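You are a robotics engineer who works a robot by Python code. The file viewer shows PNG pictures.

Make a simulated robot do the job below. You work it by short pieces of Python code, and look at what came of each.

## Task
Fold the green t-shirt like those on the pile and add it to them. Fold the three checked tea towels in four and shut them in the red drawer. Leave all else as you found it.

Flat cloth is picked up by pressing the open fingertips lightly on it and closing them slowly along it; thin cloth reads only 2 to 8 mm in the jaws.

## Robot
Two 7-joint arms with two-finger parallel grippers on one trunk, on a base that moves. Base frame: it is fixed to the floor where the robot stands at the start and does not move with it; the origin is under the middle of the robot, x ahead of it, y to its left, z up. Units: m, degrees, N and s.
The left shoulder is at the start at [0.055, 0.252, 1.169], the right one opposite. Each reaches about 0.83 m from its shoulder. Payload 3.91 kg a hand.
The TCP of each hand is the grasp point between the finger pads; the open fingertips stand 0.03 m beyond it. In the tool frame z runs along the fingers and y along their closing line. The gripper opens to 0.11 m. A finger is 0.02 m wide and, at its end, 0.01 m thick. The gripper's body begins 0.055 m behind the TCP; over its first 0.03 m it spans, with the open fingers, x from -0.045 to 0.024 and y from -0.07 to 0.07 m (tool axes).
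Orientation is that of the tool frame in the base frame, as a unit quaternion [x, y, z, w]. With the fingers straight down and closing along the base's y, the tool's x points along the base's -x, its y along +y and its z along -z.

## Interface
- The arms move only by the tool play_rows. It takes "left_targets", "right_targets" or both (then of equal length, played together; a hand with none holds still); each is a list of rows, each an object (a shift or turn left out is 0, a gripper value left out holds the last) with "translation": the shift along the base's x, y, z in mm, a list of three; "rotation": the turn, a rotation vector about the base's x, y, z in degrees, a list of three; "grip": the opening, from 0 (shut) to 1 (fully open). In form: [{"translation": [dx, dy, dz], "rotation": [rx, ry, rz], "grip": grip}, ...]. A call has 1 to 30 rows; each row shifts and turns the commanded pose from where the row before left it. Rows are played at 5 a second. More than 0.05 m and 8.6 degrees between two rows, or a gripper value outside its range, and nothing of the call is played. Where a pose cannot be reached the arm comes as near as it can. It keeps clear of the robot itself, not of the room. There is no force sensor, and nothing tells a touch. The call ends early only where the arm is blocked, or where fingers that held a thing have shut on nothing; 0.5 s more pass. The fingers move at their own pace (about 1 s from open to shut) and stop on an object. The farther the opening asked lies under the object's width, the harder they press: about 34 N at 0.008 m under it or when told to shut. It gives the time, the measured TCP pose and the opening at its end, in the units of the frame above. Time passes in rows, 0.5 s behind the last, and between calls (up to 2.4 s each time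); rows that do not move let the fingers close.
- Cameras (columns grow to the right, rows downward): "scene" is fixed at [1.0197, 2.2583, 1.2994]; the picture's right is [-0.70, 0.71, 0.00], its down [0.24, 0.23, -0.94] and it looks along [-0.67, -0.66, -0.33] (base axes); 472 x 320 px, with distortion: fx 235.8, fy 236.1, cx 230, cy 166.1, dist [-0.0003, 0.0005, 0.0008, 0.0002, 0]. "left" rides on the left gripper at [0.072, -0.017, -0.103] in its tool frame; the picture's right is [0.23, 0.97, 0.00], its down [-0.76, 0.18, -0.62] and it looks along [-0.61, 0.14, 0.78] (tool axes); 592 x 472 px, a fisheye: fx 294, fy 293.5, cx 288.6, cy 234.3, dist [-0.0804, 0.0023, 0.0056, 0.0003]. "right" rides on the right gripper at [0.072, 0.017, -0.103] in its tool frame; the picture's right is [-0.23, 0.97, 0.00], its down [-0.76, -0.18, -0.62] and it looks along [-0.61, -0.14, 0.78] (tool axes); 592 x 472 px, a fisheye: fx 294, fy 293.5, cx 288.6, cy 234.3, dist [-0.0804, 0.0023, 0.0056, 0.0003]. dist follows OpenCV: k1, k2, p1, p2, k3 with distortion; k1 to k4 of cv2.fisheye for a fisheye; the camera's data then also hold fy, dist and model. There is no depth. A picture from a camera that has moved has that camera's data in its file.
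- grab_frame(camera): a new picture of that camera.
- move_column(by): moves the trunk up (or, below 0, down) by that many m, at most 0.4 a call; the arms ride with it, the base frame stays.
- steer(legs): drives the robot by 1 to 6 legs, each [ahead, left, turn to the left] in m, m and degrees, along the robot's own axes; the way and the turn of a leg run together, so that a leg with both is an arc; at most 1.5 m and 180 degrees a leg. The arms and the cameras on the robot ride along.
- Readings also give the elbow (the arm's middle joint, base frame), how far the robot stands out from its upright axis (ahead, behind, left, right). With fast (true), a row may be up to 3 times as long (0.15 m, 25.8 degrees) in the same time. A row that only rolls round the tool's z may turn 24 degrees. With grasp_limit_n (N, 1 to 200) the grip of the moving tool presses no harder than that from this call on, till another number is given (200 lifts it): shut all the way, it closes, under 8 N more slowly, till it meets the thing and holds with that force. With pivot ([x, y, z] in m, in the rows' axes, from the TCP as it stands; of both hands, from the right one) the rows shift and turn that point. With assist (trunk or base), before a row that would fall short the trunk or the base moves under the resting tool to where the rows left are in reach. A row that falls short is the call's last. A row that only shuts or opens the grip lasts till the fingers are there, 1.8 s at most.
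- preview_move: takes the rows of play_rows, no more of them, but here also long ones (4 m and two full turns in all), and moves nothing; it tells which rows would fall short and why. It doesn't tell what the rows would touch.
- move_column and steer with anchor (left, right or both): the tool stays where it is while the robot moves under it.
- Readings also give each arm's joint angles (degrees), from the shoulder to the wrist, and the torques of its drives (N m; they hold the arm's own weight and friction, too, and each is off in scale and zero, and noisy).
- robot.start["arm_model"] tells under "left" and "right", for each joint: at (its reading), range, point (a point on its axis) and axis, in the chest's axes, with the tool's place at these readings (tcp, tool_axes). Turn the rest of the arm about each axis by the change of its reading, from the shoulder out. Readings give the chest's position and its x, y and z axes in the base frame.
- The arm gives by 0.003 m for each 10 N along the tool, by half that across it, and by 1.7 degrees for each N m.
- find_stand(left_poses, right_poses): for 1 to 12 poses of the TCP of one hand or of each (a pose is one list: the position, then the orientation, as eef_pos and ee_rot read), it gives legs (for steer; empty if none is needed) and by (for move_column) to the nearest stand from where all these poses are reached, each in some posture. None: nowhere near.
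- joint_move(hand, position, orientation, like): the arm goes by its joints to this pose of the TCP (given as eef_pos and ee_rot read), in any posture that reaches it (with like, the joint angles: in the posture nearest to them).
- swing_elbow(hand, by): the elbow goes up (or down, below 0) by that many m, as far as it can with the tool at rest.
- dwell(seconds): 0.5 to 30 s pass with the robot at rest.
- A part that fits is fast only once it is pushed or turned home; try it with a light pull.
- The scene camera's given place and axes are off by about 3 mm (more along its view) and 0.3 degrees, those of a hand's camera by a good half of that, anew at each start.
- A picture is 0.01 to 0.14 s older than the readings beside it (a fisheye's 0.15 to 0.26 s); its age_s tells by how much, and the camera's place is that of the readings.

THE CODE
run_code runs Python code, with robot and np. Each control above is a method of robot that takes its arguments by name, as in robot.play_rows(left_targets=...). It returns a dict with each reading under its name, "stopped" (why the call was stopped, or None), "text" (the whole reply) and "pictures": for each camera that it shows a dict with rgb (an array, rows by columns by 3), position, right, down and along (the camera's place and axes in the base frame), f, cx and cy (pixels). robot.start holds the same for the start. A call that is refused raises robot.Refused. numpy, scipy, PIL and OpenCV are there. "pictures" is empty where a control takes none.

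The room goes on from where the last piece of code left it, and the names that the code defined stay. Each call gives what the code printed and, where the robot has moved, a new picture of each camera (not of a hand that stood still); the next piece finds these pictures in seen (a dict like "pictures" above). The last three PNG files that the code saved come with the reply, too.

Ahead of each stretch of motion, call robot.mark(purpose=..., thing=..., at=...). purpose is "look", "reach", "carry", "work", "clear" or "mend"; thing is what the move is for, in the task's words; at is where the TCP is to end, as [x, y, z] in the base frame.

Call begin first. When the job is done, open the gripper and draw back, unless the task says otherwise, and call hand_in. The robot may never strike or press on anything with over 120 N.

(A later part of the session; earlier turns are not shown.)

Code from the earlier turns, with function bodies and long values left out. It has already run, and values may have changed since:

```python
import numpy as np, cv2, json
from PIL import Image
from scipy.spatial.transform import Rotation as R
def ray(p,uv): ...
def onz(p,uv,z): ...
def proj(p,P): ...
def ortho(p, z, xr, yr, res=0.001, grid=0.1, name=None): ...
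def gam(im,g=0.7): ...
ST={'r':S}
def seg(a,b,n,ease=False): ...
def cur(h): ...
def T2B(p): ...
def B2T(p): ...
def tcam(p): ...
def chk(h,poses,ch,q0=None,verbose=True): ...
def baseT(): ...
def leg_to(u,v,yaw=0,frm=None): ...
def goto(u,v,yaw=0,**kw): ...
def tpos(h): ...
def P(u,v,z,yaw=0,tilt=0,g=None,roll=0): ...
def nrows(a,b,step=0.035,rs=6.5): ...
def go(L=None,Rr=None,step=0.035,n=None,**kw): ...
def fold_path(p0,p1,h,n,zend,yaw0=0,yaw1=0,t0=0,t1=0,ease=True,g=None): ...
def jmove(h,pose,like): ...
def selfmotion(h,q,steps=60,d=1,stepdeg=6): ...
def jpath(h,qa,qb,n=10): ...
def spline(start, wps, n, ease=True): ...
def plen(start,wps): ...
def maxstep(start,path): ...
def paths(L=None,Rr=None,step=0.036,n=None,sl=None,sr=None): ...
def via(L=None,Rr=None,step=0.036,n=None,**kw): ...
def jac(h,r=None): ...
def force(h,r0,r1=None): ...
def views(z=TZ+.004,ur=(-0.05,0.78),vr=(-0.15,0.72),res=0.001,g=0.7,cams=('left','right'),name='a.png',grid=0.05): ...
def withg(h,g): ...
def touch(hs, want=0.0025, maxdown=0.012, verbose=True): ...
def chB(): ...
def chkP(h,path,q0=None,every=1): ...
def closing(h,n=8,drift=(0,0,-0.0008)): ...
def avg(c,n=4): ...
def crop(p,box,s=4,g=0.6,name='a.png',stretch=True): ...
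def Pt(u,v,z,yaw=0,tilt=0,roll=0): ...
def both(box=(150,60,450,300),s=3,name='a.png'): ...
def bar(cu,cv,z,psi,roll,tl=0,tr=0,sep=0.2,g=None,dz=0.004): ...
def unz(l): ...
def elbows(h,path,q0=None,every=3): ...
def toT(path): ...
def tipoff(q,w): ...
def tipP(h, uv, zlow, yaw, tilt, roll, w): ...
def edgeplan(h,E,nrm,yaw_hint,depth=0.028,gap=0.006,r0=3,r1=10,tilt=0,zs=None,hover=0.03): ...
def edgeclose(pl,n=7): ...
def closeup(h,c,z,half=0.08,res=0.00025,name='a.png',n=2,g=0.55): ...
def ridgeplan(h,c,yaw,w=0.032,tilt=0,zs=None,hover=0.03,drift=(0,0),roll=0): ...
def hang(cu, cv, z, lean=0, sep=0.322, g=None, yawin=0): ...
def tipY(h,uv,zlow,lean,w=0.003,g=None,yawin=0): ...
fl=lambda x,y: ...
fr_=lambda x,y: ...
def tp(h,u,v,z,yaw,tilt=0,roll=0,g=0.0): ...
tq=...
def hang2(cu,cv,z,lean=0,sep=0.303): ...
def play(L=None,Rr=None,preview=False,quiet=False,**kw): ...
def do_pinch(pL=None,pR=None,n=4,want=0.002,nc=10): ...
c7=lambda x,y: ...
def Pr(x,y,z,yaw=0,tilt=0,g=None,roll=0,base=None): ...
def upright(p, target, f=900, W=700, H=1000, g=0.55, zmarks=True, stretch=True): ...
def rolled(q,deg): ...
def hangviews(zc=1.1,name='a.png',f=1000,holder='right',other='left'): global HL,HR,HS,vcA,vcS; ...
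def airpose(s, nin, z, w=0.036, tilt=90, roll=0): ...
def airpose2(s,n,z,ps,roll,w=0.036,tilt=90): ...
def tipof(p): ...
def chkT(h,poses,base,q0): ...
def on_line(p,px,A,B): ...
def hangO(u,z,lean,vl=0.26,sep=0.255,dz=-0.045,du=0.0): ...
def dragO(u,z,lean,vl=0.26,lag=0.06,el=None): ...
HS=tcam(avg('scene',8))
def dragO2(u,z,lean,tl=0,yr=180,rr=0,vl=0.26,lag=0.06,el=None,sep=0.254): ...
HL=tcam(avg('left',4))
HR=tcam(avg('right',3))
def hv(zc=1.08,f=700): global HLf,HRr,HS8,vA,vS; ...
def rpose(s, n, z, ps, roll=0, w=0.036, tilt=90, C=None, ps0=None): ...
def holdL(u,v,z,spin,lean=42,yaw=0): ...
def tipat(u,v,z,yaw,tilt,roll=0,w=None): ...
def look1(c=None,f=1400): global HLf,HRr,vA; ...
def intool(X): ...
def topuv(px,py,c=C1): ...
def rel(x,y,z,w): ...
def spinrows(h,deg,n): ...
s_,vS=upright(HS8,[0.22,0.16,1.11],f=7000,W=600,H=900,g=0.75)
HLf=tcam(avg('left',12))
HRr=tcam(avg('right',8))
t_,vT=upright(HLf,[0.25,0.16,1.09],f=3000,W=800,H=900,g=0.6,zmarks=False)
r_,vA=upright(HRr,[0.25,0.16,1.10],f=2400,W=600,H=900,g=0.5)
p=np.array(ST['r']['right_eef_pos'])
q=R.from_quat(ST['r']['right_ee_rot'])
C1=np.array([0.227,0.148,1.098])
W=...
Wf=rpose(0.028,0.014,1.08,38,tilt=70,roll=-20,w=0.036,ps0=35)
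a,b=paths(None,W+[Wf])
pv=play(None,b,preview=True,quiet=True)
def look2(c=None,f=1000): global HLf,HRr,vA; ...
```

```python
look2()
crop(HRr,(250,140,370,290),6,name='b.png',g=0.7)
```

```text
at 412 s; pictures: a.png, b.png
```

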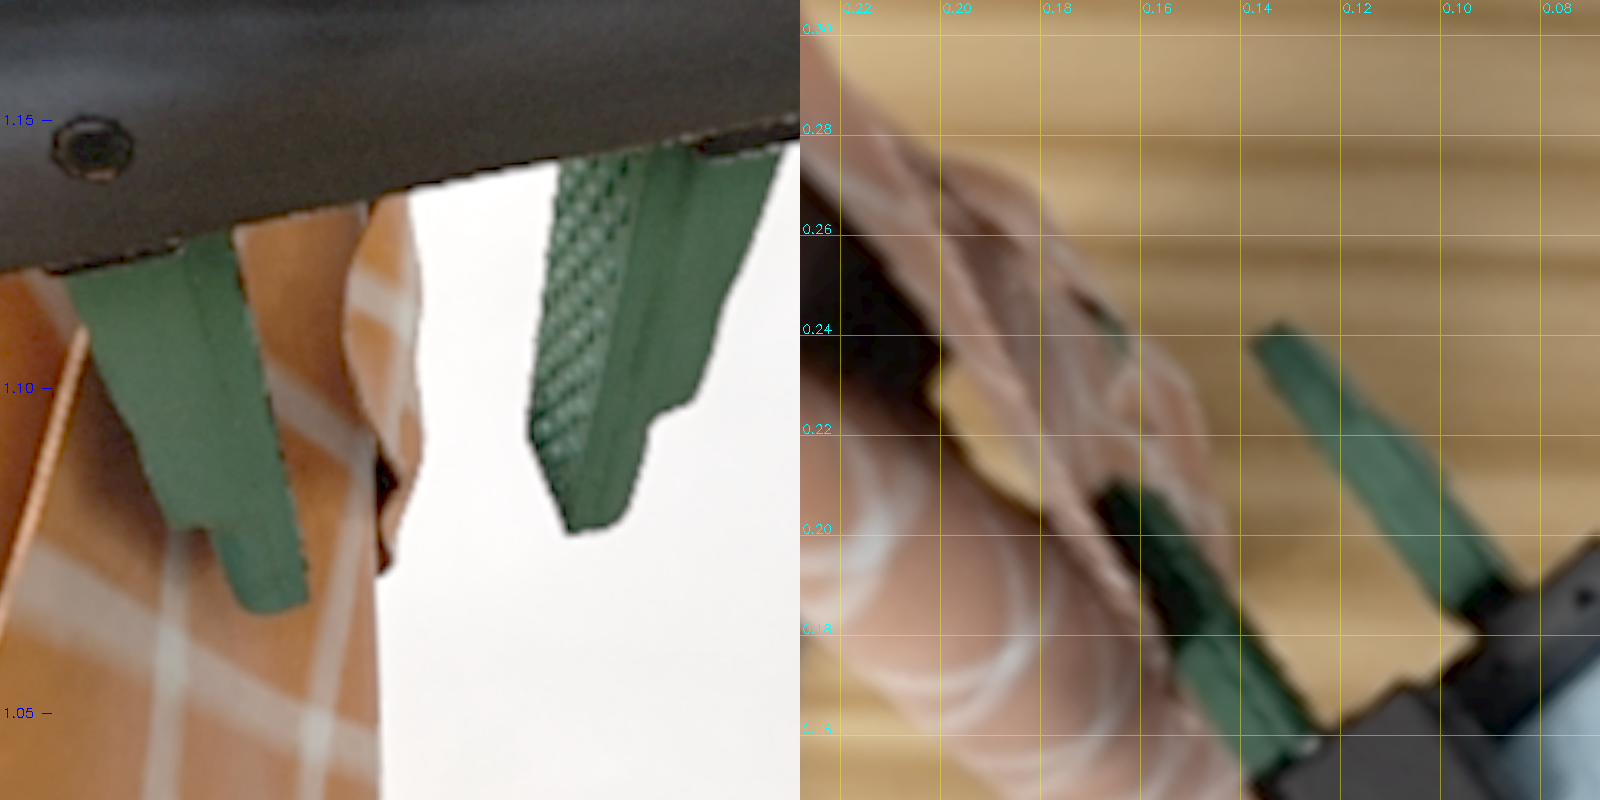

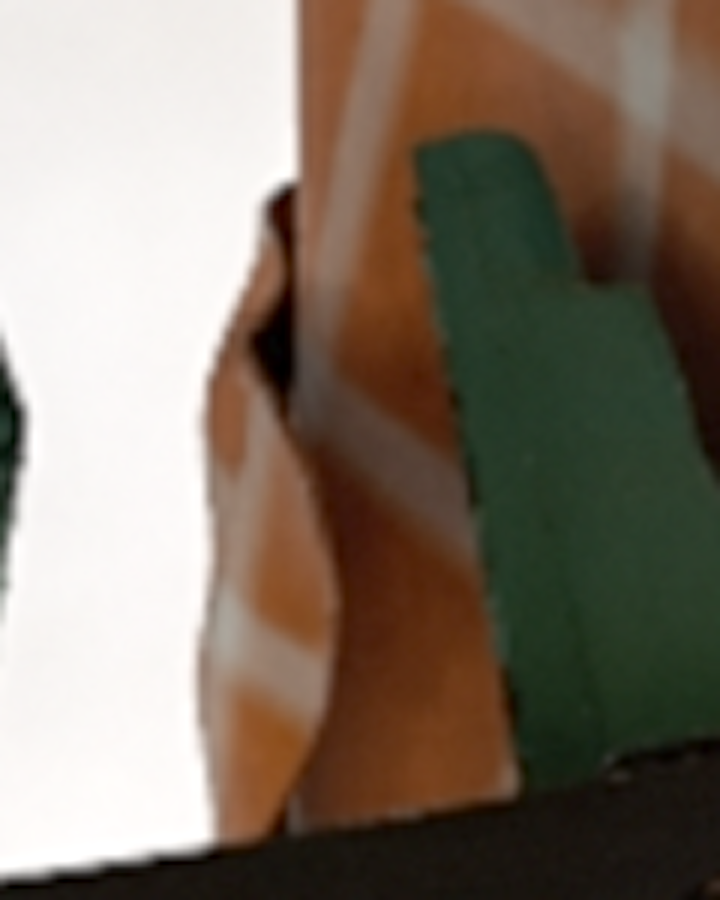

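```python
W=[rpose(-0.012,0.006,1.082,35,tilt=72,roll=-10,w=0.036),rpose(-0.014,0.006,1.096,33,tilt=70,roll=-5,w=0.036,ps0=35),rpose(-0.006,0.024,1.098,30,tilt=68,roll=0,w=0.036,ps0=35)]
via(None,W,n=7)
robot.dwell(seconds=1.0)
look2(); crop(HRr,(250,140,370,290),6,name='b.png',g=0.7)
```

```text
t=413.7 stopped=None base=[0.2434, 0.0086, -12.7] chest=[0.2782, 0.002, 1.1753]
 left p=[ 0.8013 -0.0512  1.412 ] w=0.0018 q=[144.7, 9.7, -63.6, 68.2, 68.2, -106.3, 164.1] elbow=[0.6289, 0.212, 1.35] err=[-0.3 -0.3  0. ]
 right p=[ 0.7927 -0.0742  1.1091] w=0.0366 q=[78.5, 9.6, -49.3, 113.2, 16.2, -78.3, 36.9] elbow=[0.5091, -0.3419, 0.992] err=[ 0.2 -0.5 -0.1]
at 415 s; pictures: scene, right, a.png, b.png
```

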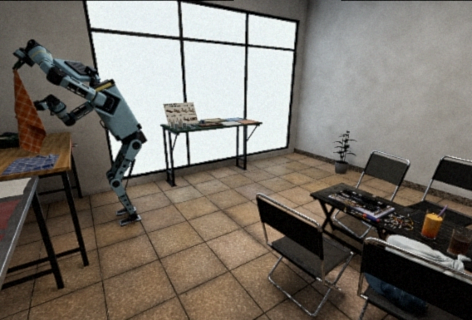

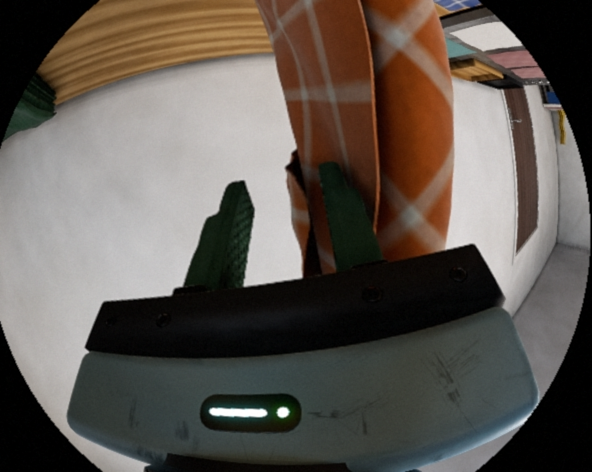

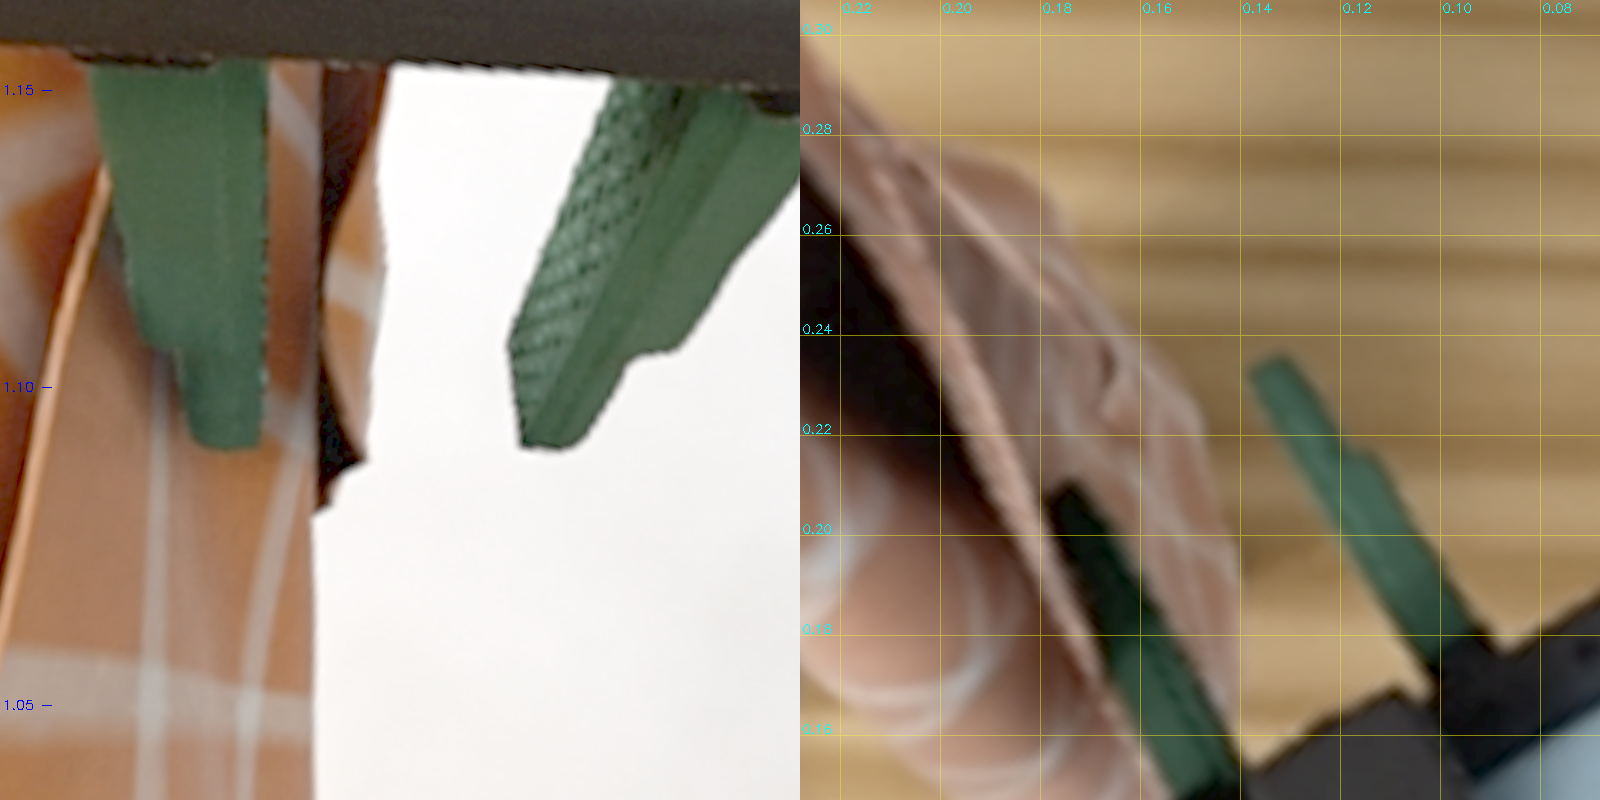

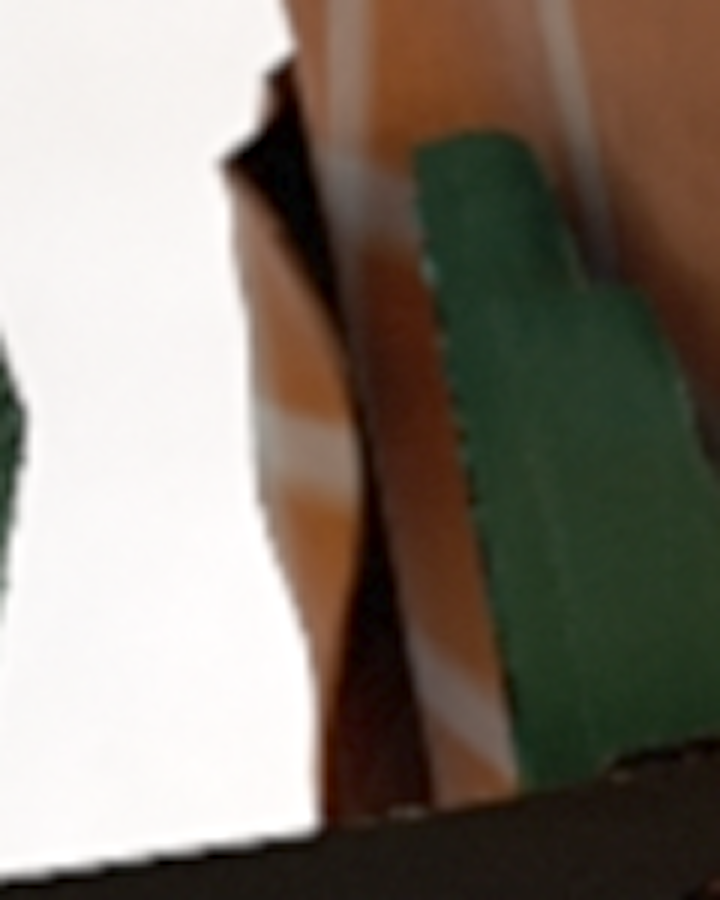

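```python
p=np.array(ST['r']['right_eef_pos']);q=R.from_quat(ST['r']['right_ee_rot'])
def intool(X): return q.inv().apply(T2B(X)-p)
def topuv(px,py,c=C1): return proj(HLf,[c[0]+0.08-py*0.0002,c[1]+0.08-(px-800)*0.0002,c[2]])[0]
t=B2T(p+q.apply([-0.01,-0.0183-0.004,0.03])); sn=onz(HLf,topuv(1270,360),t[2])[0]; off=t-sn; print('off',off.round(4))
H2=dict(HLf); H2['position']=np.array(HLf['position'])+off
for px in [(365,460),(322,300),(335,390),(332,505)]:
    dd=ray(vA,px)[0];o=vA['position']; out=[]
    for L in (0.15,0.16,0.17,0.18,0.19,0.21):
        X=o+dd*L; Y=onz(HLf,proj(H2,X)[0],C1[2])[0]
        out.append((L,intool(X).round(3).tolist(),int(800+(C1[1]+0.08-Y[1])/0.0002),int((C1[0]+0.08-Y[0])/0.0002)))
    print(px); [print('  ',x) for x in out]
HLq=tcam(avg('left',24)); im=ortho(HLq,C1[2],(C1[0]-0.04,C1[0]+0.06),(C1[1]-0.03,C1[1]+0.07),0.0001,0.02).astype(float)
im=np.clip((im-np.percentile(im,5))/(np.percentile(im,99)-np.percentile(im,5)),0,1)*255; Image.fromarray(im.astype(np.uint8)).save('a.png')
```

```text
off [-0.0012 -0.0025  0.    ]
(365, 460)
   (0.15, [0.01, 0.002, 0.032], 1189, 461)
   (0.16, [0.006, 0.001, 0.041], 1169, 416)
   (0.17, [0.002, -0.0, 0.05], 1149, 371)
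   (0.18, [-0.003, -0.001, 0.059], 1128, 326)
   (0.19, [-0.007, -0.002, 0.068], 1108, 280)
   (0.21, [-0.015, -0.004, 0.086], 1067, 190)
(322, 300)
   (0.15, [-0.011, 0.009, 0.021], 1150, 471)
   (0.16, [-0.017, 0.008, 0.029], 1126, 424)
   (0.17, [-0.022, 0.007, 0.037], 1101, 377)
   (0.18, [-0.028, 0.007, 0.046], 1076, 329)
   (0.19, [-0.033, 0.006, 0.054], 1051, 281)
   (0.21, [-0.044, 0.005, 0.071], 1000, 183)
(335, 390)
   (0.15, [0.0, 0.006, 0.028], 1164, 466)
   (0.16, [-0.004, 0.006, 0.036], 1141, 421)
   (0.17, [-0.009, 0.005, 0.045], 1119, 375)
   (0.18, [-0.014, 0.004, 0.054], 1096, 329)
   (0.19, [-0.019, 0.004, 0.063], 1073, 282)
   (0.21, [-0.028, 0.002, 0.08], 1027, 189)
(332, 505)
   (0.15, [0.016, 0.007, 0.035], 1172, 474)
   (0.16, [0.012, 0.006, 0.044], 1151, 431)
   (0.17, [0.008, 0.005, 0.054], 1129, 388)
   (0.18, [0.005, 0.005, 0.063], 1108, 345)
   (0.19, [0.001, 0.004, 0.072], 1087, 302)
   (0.21, [-0.007, 0.003, 0.091], 1045, 215)
at 415 s; pictures: a.png
```

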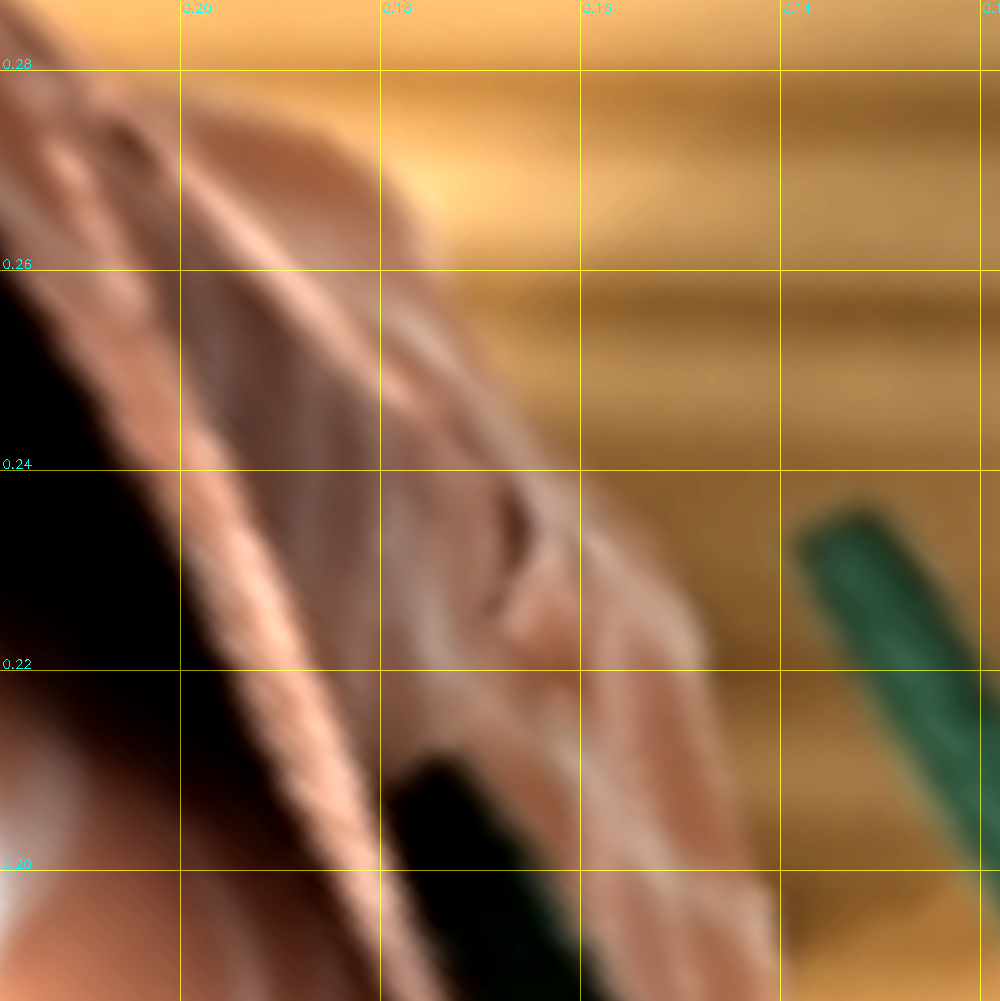

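```python
p0,q0,g0=cur('right')
def rel(x,y,z,w,roll=0): return (p0+q0.apply([x,y,z]),rolled(q0,roll),w/0.11)
play(None,[rel(0.001,0.0,0.006,0.036,-2),rel(0.002,-0.001,0.014,0.036,-5),rel(0.002,-0.002,0.022,0.036,-8),rel(0.002,-0.003,0.029,0.036,-10),rel(0.002,-0.003,0.033,0.036,-10)])
look2(); crop(HRr,(240,140,360,290),6,name='b.png',g=0.6)
```

```text
t=416.3 stopped=None base=[0.2434, 0.0086, -12.7] chest=[0.2783, 0.0021, 1.1753]
 left p=[ 0.8014 -0.0511  1.4119] w=0.0018 q=[144.7, 9.7, -63.6, 68.2, 68.2, -106.3, 164.1] elbow=[0.6289, 0.212, 1.35] err=[-0.2 -0.2 -0.1]
 right p=[ 0.822  -0.0674  1.0943] w=0.0366 q=[81.1, 9.7, -53.0, 106.2, 16.5, -72.0, 29.2] elbow=[0.5161, -0.343, 1.0041] err=[ 0.2  0.2 -0.7]
at 417 s; pictures: scene, right, a.png, b.png
```

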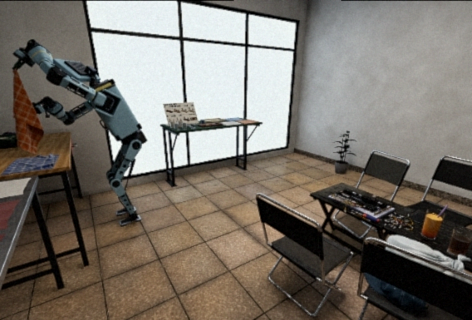

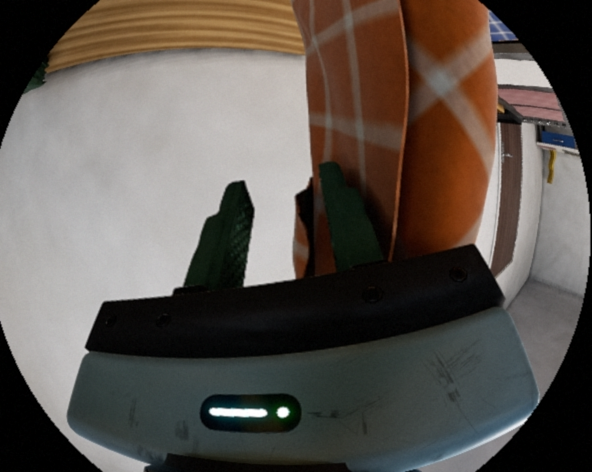

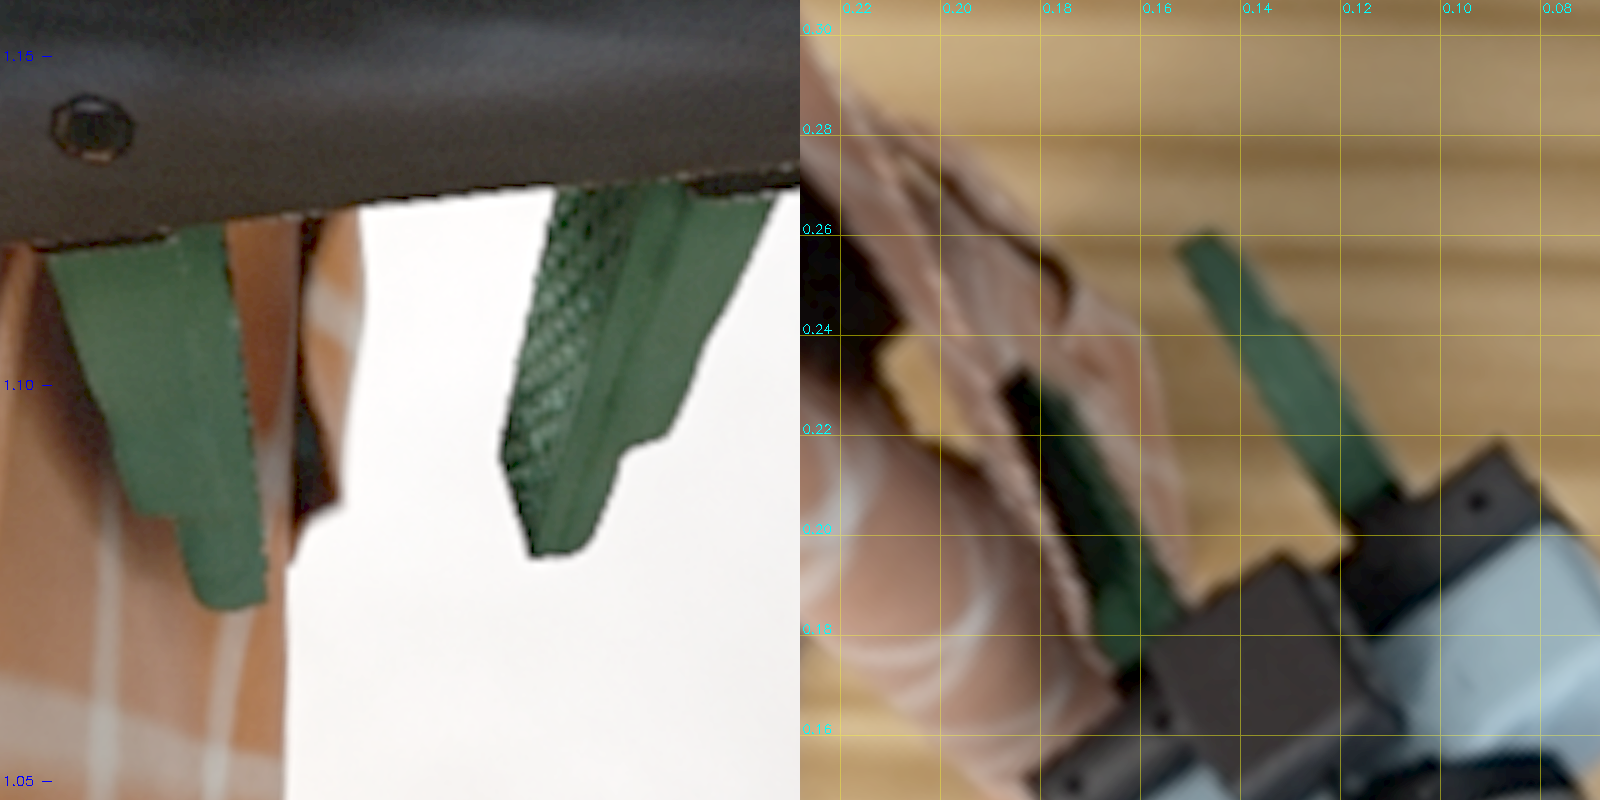

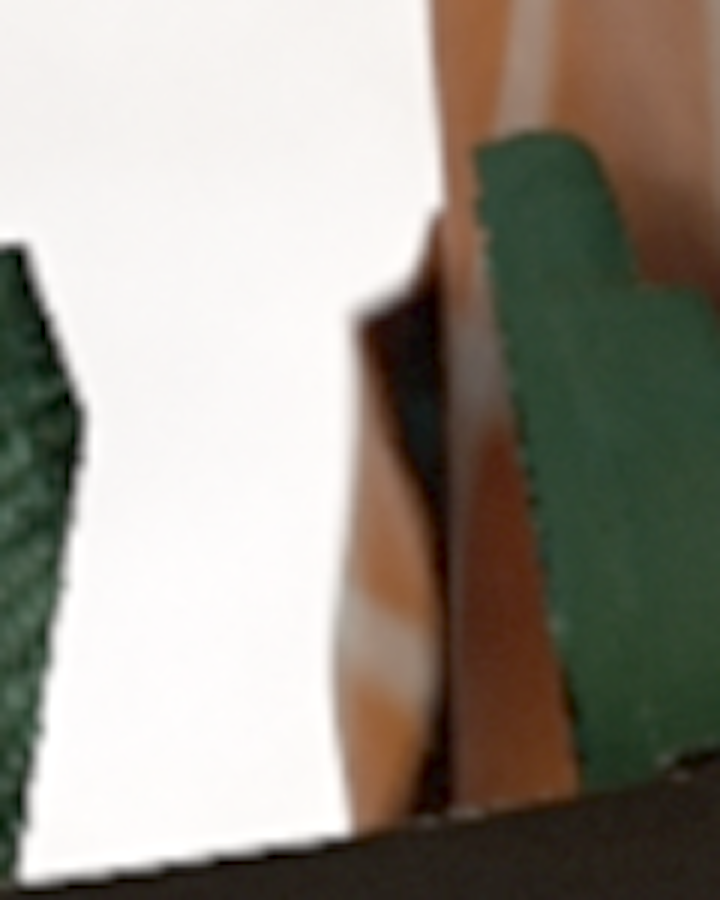

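```python
p0,q0,g0=cur('right')
play(None,[rel(-0.001,-0.003,0.004,0.036),rel(-0.003,-0.006,0.011,0.036),rel(-0.005,-0.007,0.018,0.036),rel(-0.006,-0.007,0.024,0.036)])
look2(C1+[0.015,0.012,0]); crop(HRr,(240,140,360,290),6,name='b.png',g=0.6)
```

```text
t=418.2 stopped=None base=[0.2434, 0.0086, -12.7] chest=[0.2783, 0.0021, 1.1753]
 left p=[ 0.8014 -0.051   1.4119] w=0.0018 q=[144.7, 9.7, -63.6, 68.2, 68.2, -106.3, 164.1] elbow=[0.6289, 0.212, 1.35] err=[-0.2 -0.1 -0.1]
 right p=[ 0.8477 -0.0655  1.0927] w=0.0366 q=[82.4, 8.0, -52.7, 100.0, 17.2, -68.2, 27.6] elbow=[0.5231, -0.3341, 1.0098] err=[0.3 0.2 0.1]
at 419 s; pictures: scene, right, a.png, b.png
```

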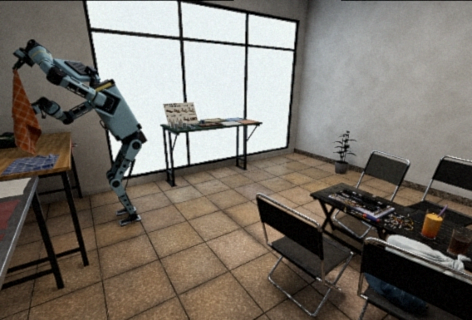

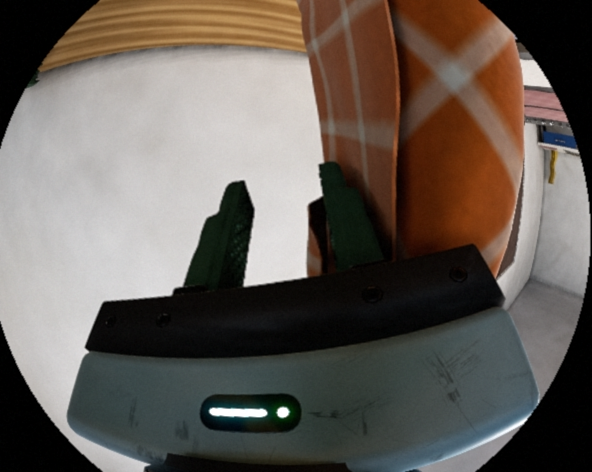

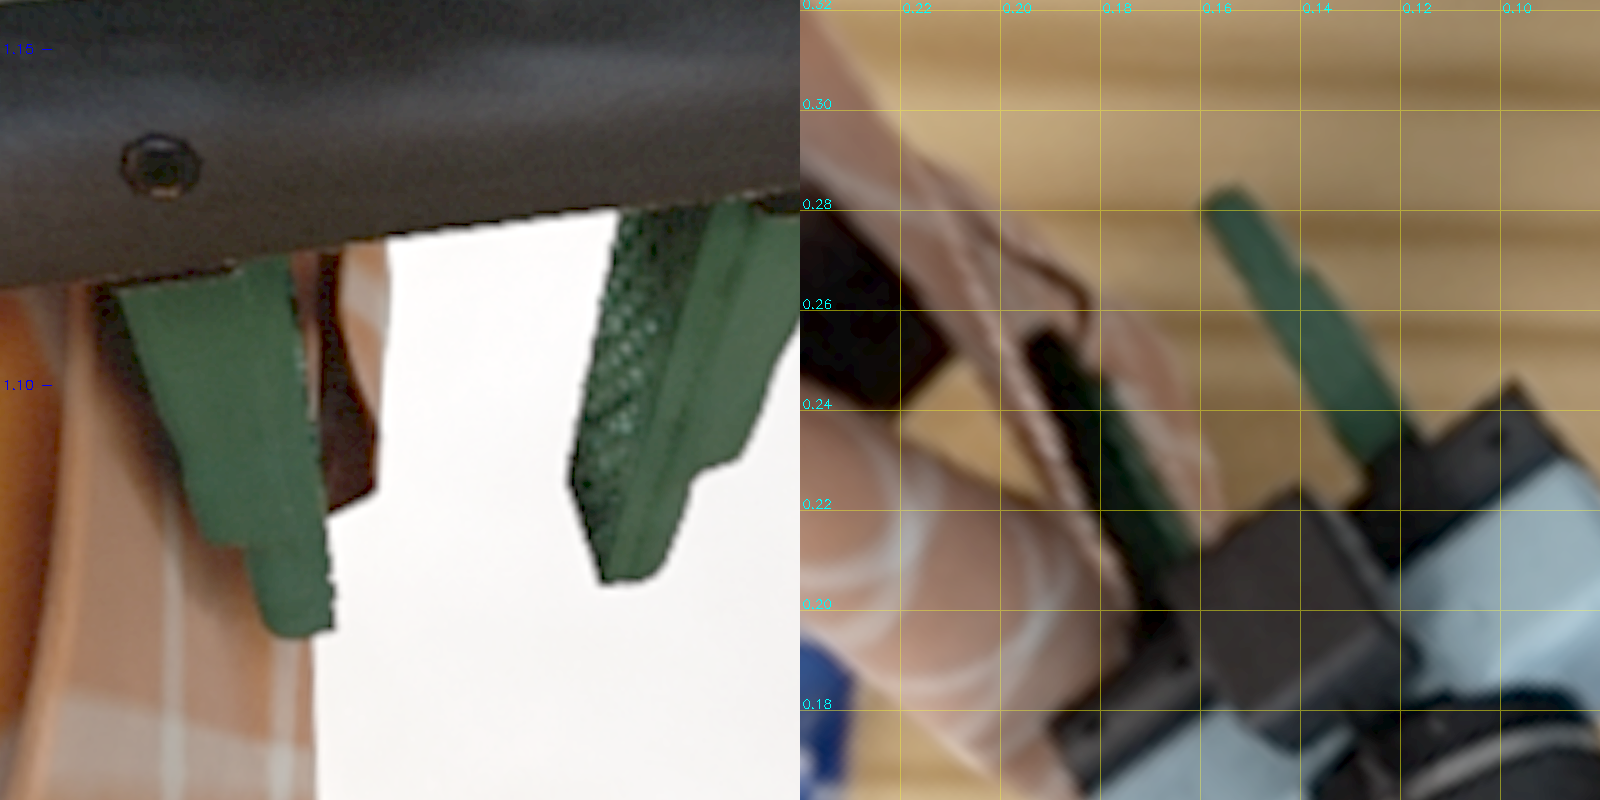

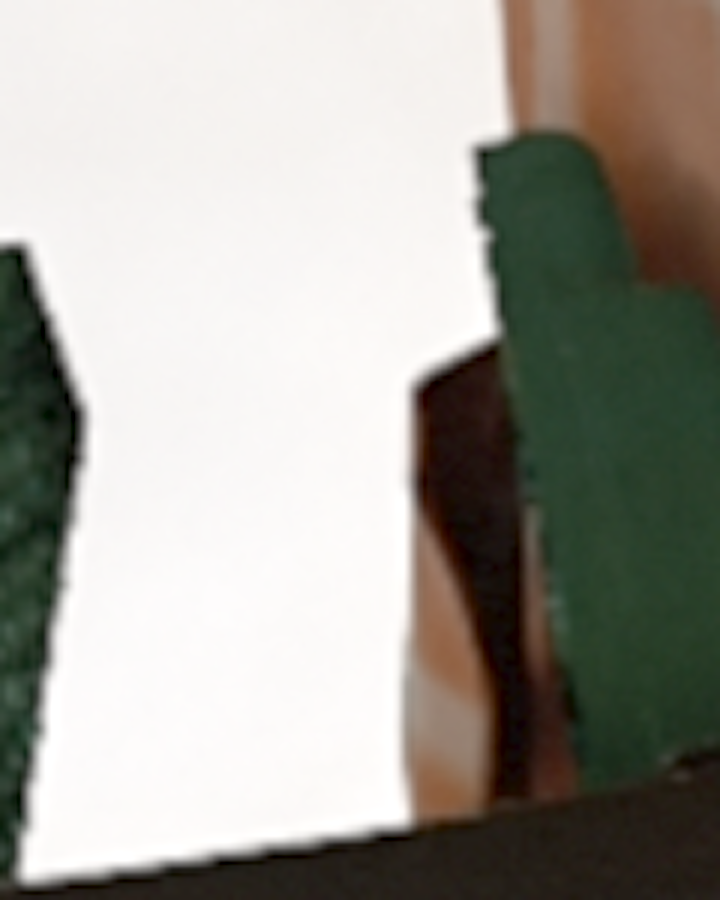

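```python
p=np.array(ST['r']['right_eef_pos']);q=R.from_quat(ST['r']['right_ee_rot']); cc=C1+[0.015,0.012,0]
t=B2T(p+q.apply([-0.01,-0.0183-0.004,0.03])); sn=onz(HLf,topuv(1220,193,cc),t[2])[0]; off=t-sn; print('off',off.round(4))
H2=dict(HLf); H2['position']=np.array(HLf['position'])+off
for px in [(377,490),(375,420),(338,300)]:
    dd=ray(vA,px)[0];o=vA['position']; print(px)
    for L in (0.13,0.14,0.15,0.16):
        X=o+dd*L; Y=onz(HLf,proj(H2,X)[0],cc[2])[0]
        print('  ',L,intool(X).round(3).tolist(),int(800+(cc[1]+0.08-Y[1])/0.0002),int((cc[0]+0.08-Y[0])/0.0002))
HLq=tcam(avg('left',24)); im=ortho(HLq,cc[2],(cc[0]-0.04,cc[0]+0.06),(cc[1]-0.03,cc[1]+0.07),0.0001,0.02).astype(float)
im=np.clip((im-np.percentile(im,5))/(np.percentile(im,99)-np.percentile(im,5)),0,1)**0.8*255; Image.fromarray(im.astype(np.uint8)).save('a.png')
```

```text
off [-0.0006 -0.0029  0.    ]
(377, 490)
   0.13 [0.002, 0.01, 0.006] 1170 397
   0.14 [-0.003, 0.009, 0.014] 1143 355
   0.15 [-0.009, 0.009, 0.023] 1116 311
   0.16 [-0.014, 0.008, 0.031] 1088 268
(375, 420)
   0.13 [-0.005, 0.009, 0.001] 1167 397
   0.14 [-0.011, 0.008, 0.009] 1139 354
   0.15 [-0.017, 0.007, 0.017] 1111 309
   0.16 [-0.023, 0.007, 0.025] 1082 265
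(338, 300)
   0.13 [-0.018, 0.011, -0.01] 1147 416
   0.14 [-0.025, 0.011, -0.002] 1116 372
   0.15 [-0.032, 0.01, 0.005] 1085 328
   0.16 [-0.038, 0.01, 0.012] 1053 283
at 419 s; pictures: a.png
```

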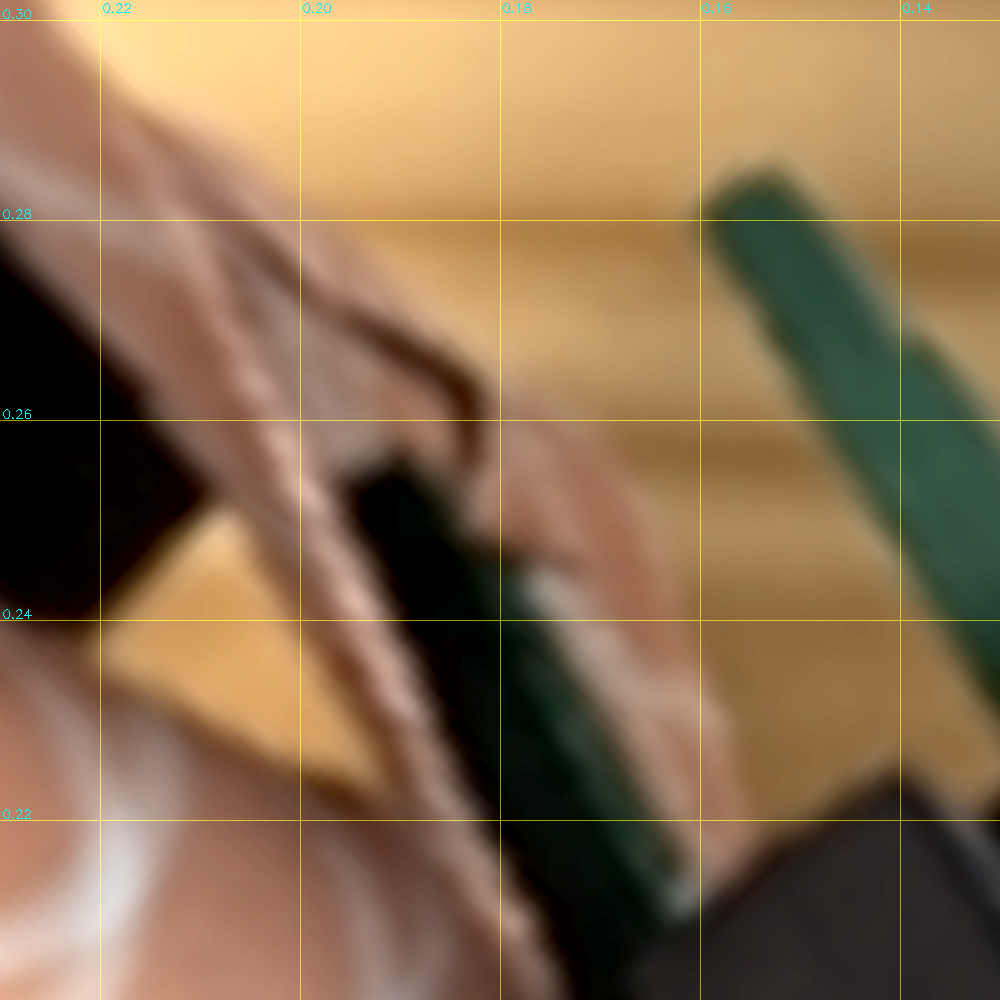

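```python
p0,q0,g0=cur('right')
play(None,[rel(-0.005,0.0,0.001,0.035),rel(-0.010,0.001,0.003,0.030),rel(-0.013,0.003,0.004,0.022),rel(-0.013,0.006,0.004,0.013),rel(-0.013,0.008,0.004,0.005),rel(-0.013,0.008,0.004,0.0),rel(-0.013,0.008,0.004,0.0)])
look2(C1+[0.015,0.012,0]); crop(HRr,(220,140,360,290),6,name='b.png',g=0.6)
```

```text
t=420.8 stopped=None base=[0.2434, 0.0086, -12.7] chest=[0.2778, 0.002, 1.1762]
 left p=[ 0.8014 -0.051   1.4119] w=0.0018 q=[144.5, 9.8, -63.7, 68.3, 68.2, -106.2, 164.2] elbow=[0.629, 0.2119, 1.3511] err=[-0.2 -0.1 -0.1]
 right p=[ 0.8521 -0.0536  1.1019] w=0.0018 q=[84.2, 6.2, -53.5, 98.0, 17.3, -68.6, 28.3] elbow=[0.5301, -0.325, 1.02] err=[0.1 0.1 0.2]
at 421 s; pictures: scene, right, a.png, b.png
```

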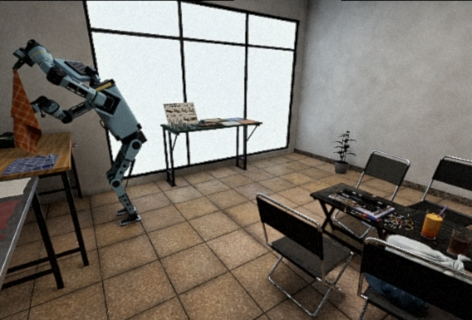

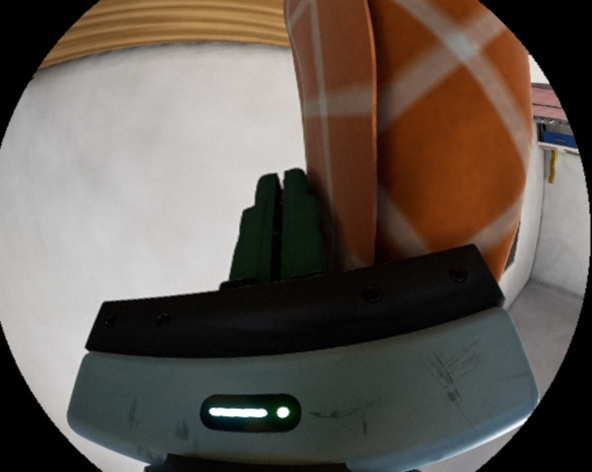

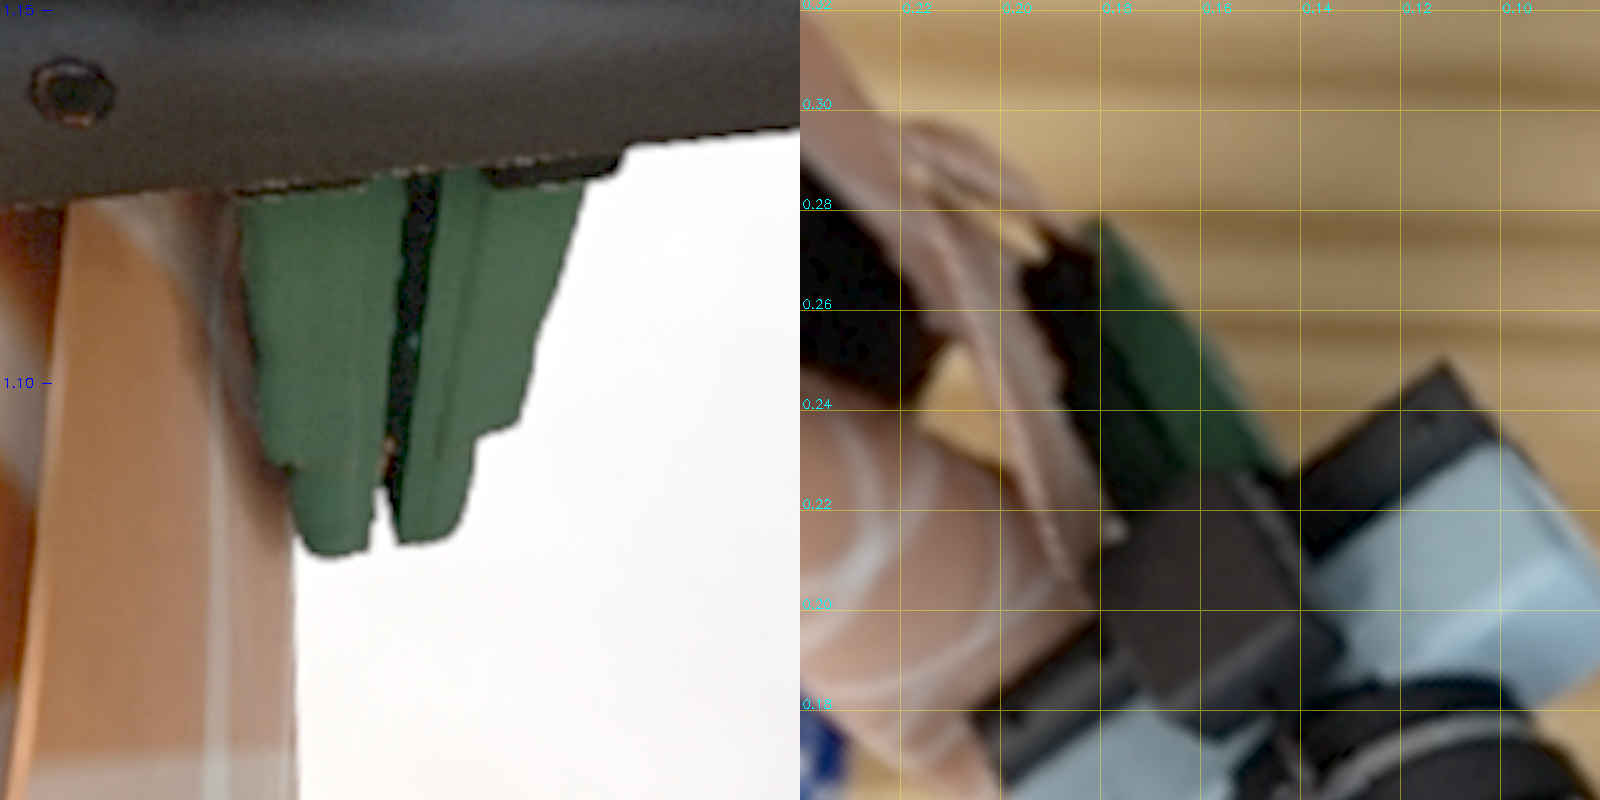

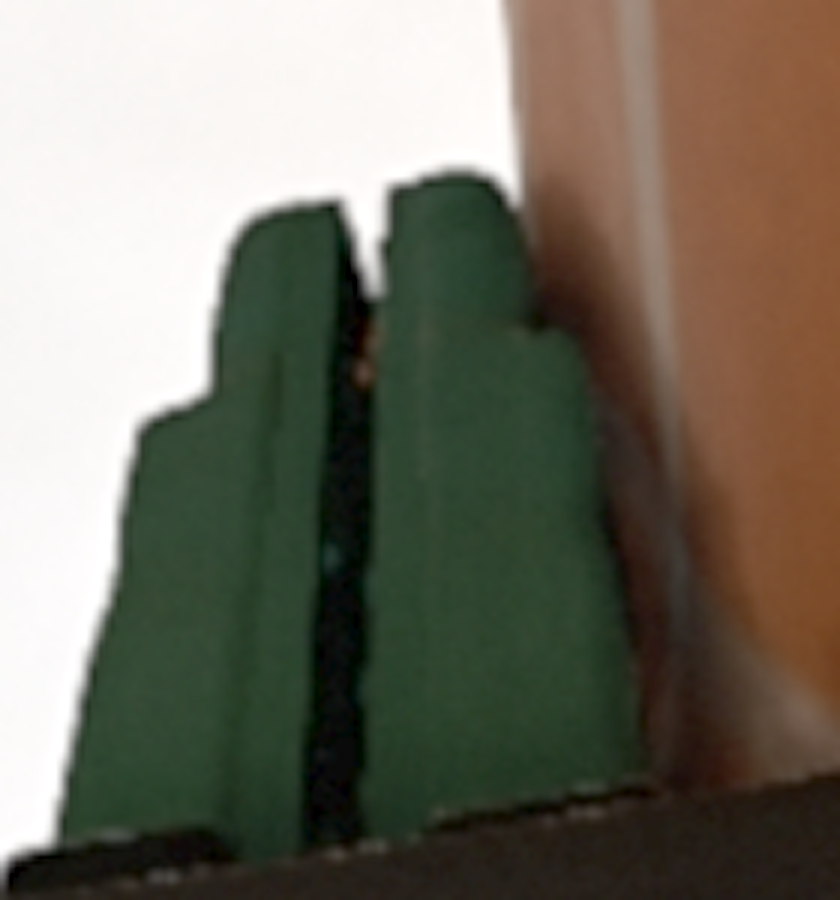

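```python
def hem(p): return B2T(p[0]+p[1].apply([-0.01,0,0.008]))
ch0=np.linalg.norm(hem(cur('left'))-hem(cur('right'))); print('chord',ch0)
def hangS(u,cv,z,lean,sep=0.31,du=0.0,dz=0.0,tl=0):
    return tq('left',u,cv+sep/2,z,-90,tl,lean),tq('right',u+du,cv-sep/2,z+dz,90,tl,-lean)
Lf,Rf=hangS(0.12,0.10,1.315,30,0.31)
Lw=[holdL(0.21,0.17,1.39,-150,44),holdL(0.19,0.195,1.38,-90,42),holdL(0.155,0.23,1.35,-35,36),Lf]
Rw=[tipat(0.255,0.135,1.105,40,68,-8),tipat(0.22,0.06,1.135,58,60,-8),tipat(0.17,-0.015,1.21,78,36,-14),Rf]
def multi(start,W,ns):
    out=[];s=start
    for w,n in zip(W,ns): out+=seg(s,w,n); s=w
    return out
ns=[7,8,8,8]
a=multi(cur('left'),Lw,ns); b=multi(cur('right'),Rw,ns)
print(maxstep(cur('left'),a),maxstep(cur('right'),b))
print([round(float(np.linalg.norm(hem(x)-hem(y))),3) for x,y in zip(a,b)])
elbows('left',a,every=6);elbows('right',b,every=5)
```

```text
chord 0.3010011276451193
0.8827973870507154 0.6037614773470822
[0.299, 0.298, 0.297, 0.296, 0.296, 0.295, 0.295, 0.293, 0.291, 0.29, 0.289, 0.288, 0.288, 0.289, 0.29, 0.284, 0.28, 0.276, 0.274, 0.273, 0.274, 0.275, 0.278, 0.275, 0.273, 0.273, 0.274, 0.276, 0.279, 0.284, 0.29]
left 1 [0.196 0.161 1.412] [ 145.   10.  -64.   69.   69. -106.  157.] 0.2mm elbow [-0.03   0.381  1.352]
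left 7 [0.189 0.17  1.412] [ 147.   13.  -68.   71.   73. -105.  114.] 0.2mm elbow [-0.037  0.395  1.359]
left 13 [0.175 0.189 1.405] [ 148.   17.  -69.   76.   78. -105.   71.] 0.2mm elbow [-0.043  0.42   1.36 ]
left 19 [0.154 0.213 1.388] [ 148.   23.  -70.   83.   83. -107.   31.] 0.2mm elbow [-0.049  0.451  1.355]
left 25 [0.129 0.236 1.367] [ 147.   28.  -69.   90.   89. -110.   -2.] 0.1mm elbow [-0.055  0.477  1.345]
left 31 [0.105 0.255 1.347] [ 145.   32.  -68.   95.   94. -112.  -25.] 0.1mm elbow [-0.059  0.498  1.334]
right 1 [0.245 0.16  1.104] [ 84.   8. -53.  99.  20. -68.  27.] 0.3mm elbow [-0.009 -0.177  1.02 ]
right 6 [0.236 0.124 1.114] [ 84.  15. -49. 104.  32. -64.  21.] 0.2mm elbow [-0.015 -0.222  1.021]
right 11 [0.22  0.078 1.133] [ 86.  24. -46. 107.  54. -64.   8.] 0.0mm elbow [-0.02  -0.273  1.045]
right 16 [0.201 0.029 1.161] [ 92.  31. -42. 104.  77. -71.  -9.] 0.0mm elbow [-0.024 -0.308  1.078]
right 21 [ 0.176 -0.015  1.213] [105.  31. -42.  93.  94. -92. -25.] 0.0mm elbow [-0.011 -0.309  1.146]
right 26 [ 0.143 -0.041  1.276] [ 120.   29.  -47.   92.   93. -108.  -26.] 0.0mm elbow [-0.011 -0.3    1.223]
right 31 [ 0.105 -0.055  1.347] [ 144.   30.  -66.   95.   92. -114.  -25.] 0.0mm elbow [-0.052 -0.297  1.33 ]
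at 421 s; pictures: none, as the robot has not moved
```

```python
Lf,Rf=hangS(0.11,0.10,1.305,32,0.318)
Lw=[holdL(0.21,0.17,1.39,-148,44),holdL(0.19,0.195,1.38,-88,42),holdL(0.155,0.23,1.35,-38,36),Lf]
Rw=[tipat(0.255,0.135,1.105,40,68,-8),tipat(0.22,0.055,1.135,58,60,-8),tipat(0.17,-0.025,1.205,78,36,-14),Rf]
ns=[7,8,7,8]
a=multi(cur('left'),Lw,ns); b=multi(cur('right'),Rw,ns)
print(maxstep(cur('left'),a),maxstep(cur('right'),b),max(float(np.linalg.norm(hem(x)-hem(y))) for x,y in zip(a,b)))
pv=play(a,b,preview=True,quiet=True)
def hlook(tgt=(0.1,0.1,1.08)):
    global HL,HR,HS,vS
    HL=tcam(avg('left',3)); HR=tcam(avg('right',3)); HS=tcam(avg('scene',8))
    s_,vS=upright(HS,tgt,f=3000,W=450,H=800)
    Image.fromarray(np.hstack([cv2.resize(np.vstack([gam(HL['rgb'],.7),gam(HR['rgb'],.7)]),None,fx=800/944,fy=800/944),s_])).save('a.png')
if 'every row' in pv['text']:
    robot.mark(purpose='work',thing='orange tea towel',at=[float(x) for x in Rf[0]])
    play(a,b); hlook()
```

```text
0.9062361298835266 0.6192668412563994 0.2993974271420884
PREVIEW every row is in reach
t=427.4 stopped=None base=[0.2434, 0.0086, -12.7] chest=[0.2778, 0.002, 1.176]
 left p=[0.7221 0.0695 1.3368] w=0.0018 q=[149.7, 35.4, -74.6, 100.9, 96.9, -106.8, -23.0] elbow=[0.611, 0.3589, 1.3439] err=[-0.7  0.3  0.3]
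 right p=[ 0.6536 -0.2409  1.3361] w=0.0018 q=[149.1, 33.9, -73.9, 100.4, 96.1, -107.4, -22.3] elbow=[0.433, -0.4571, 1.3439] err=[ 0.1  0.2 -0.4]
at 428 s; pictures: scene, right, left, a.png
```

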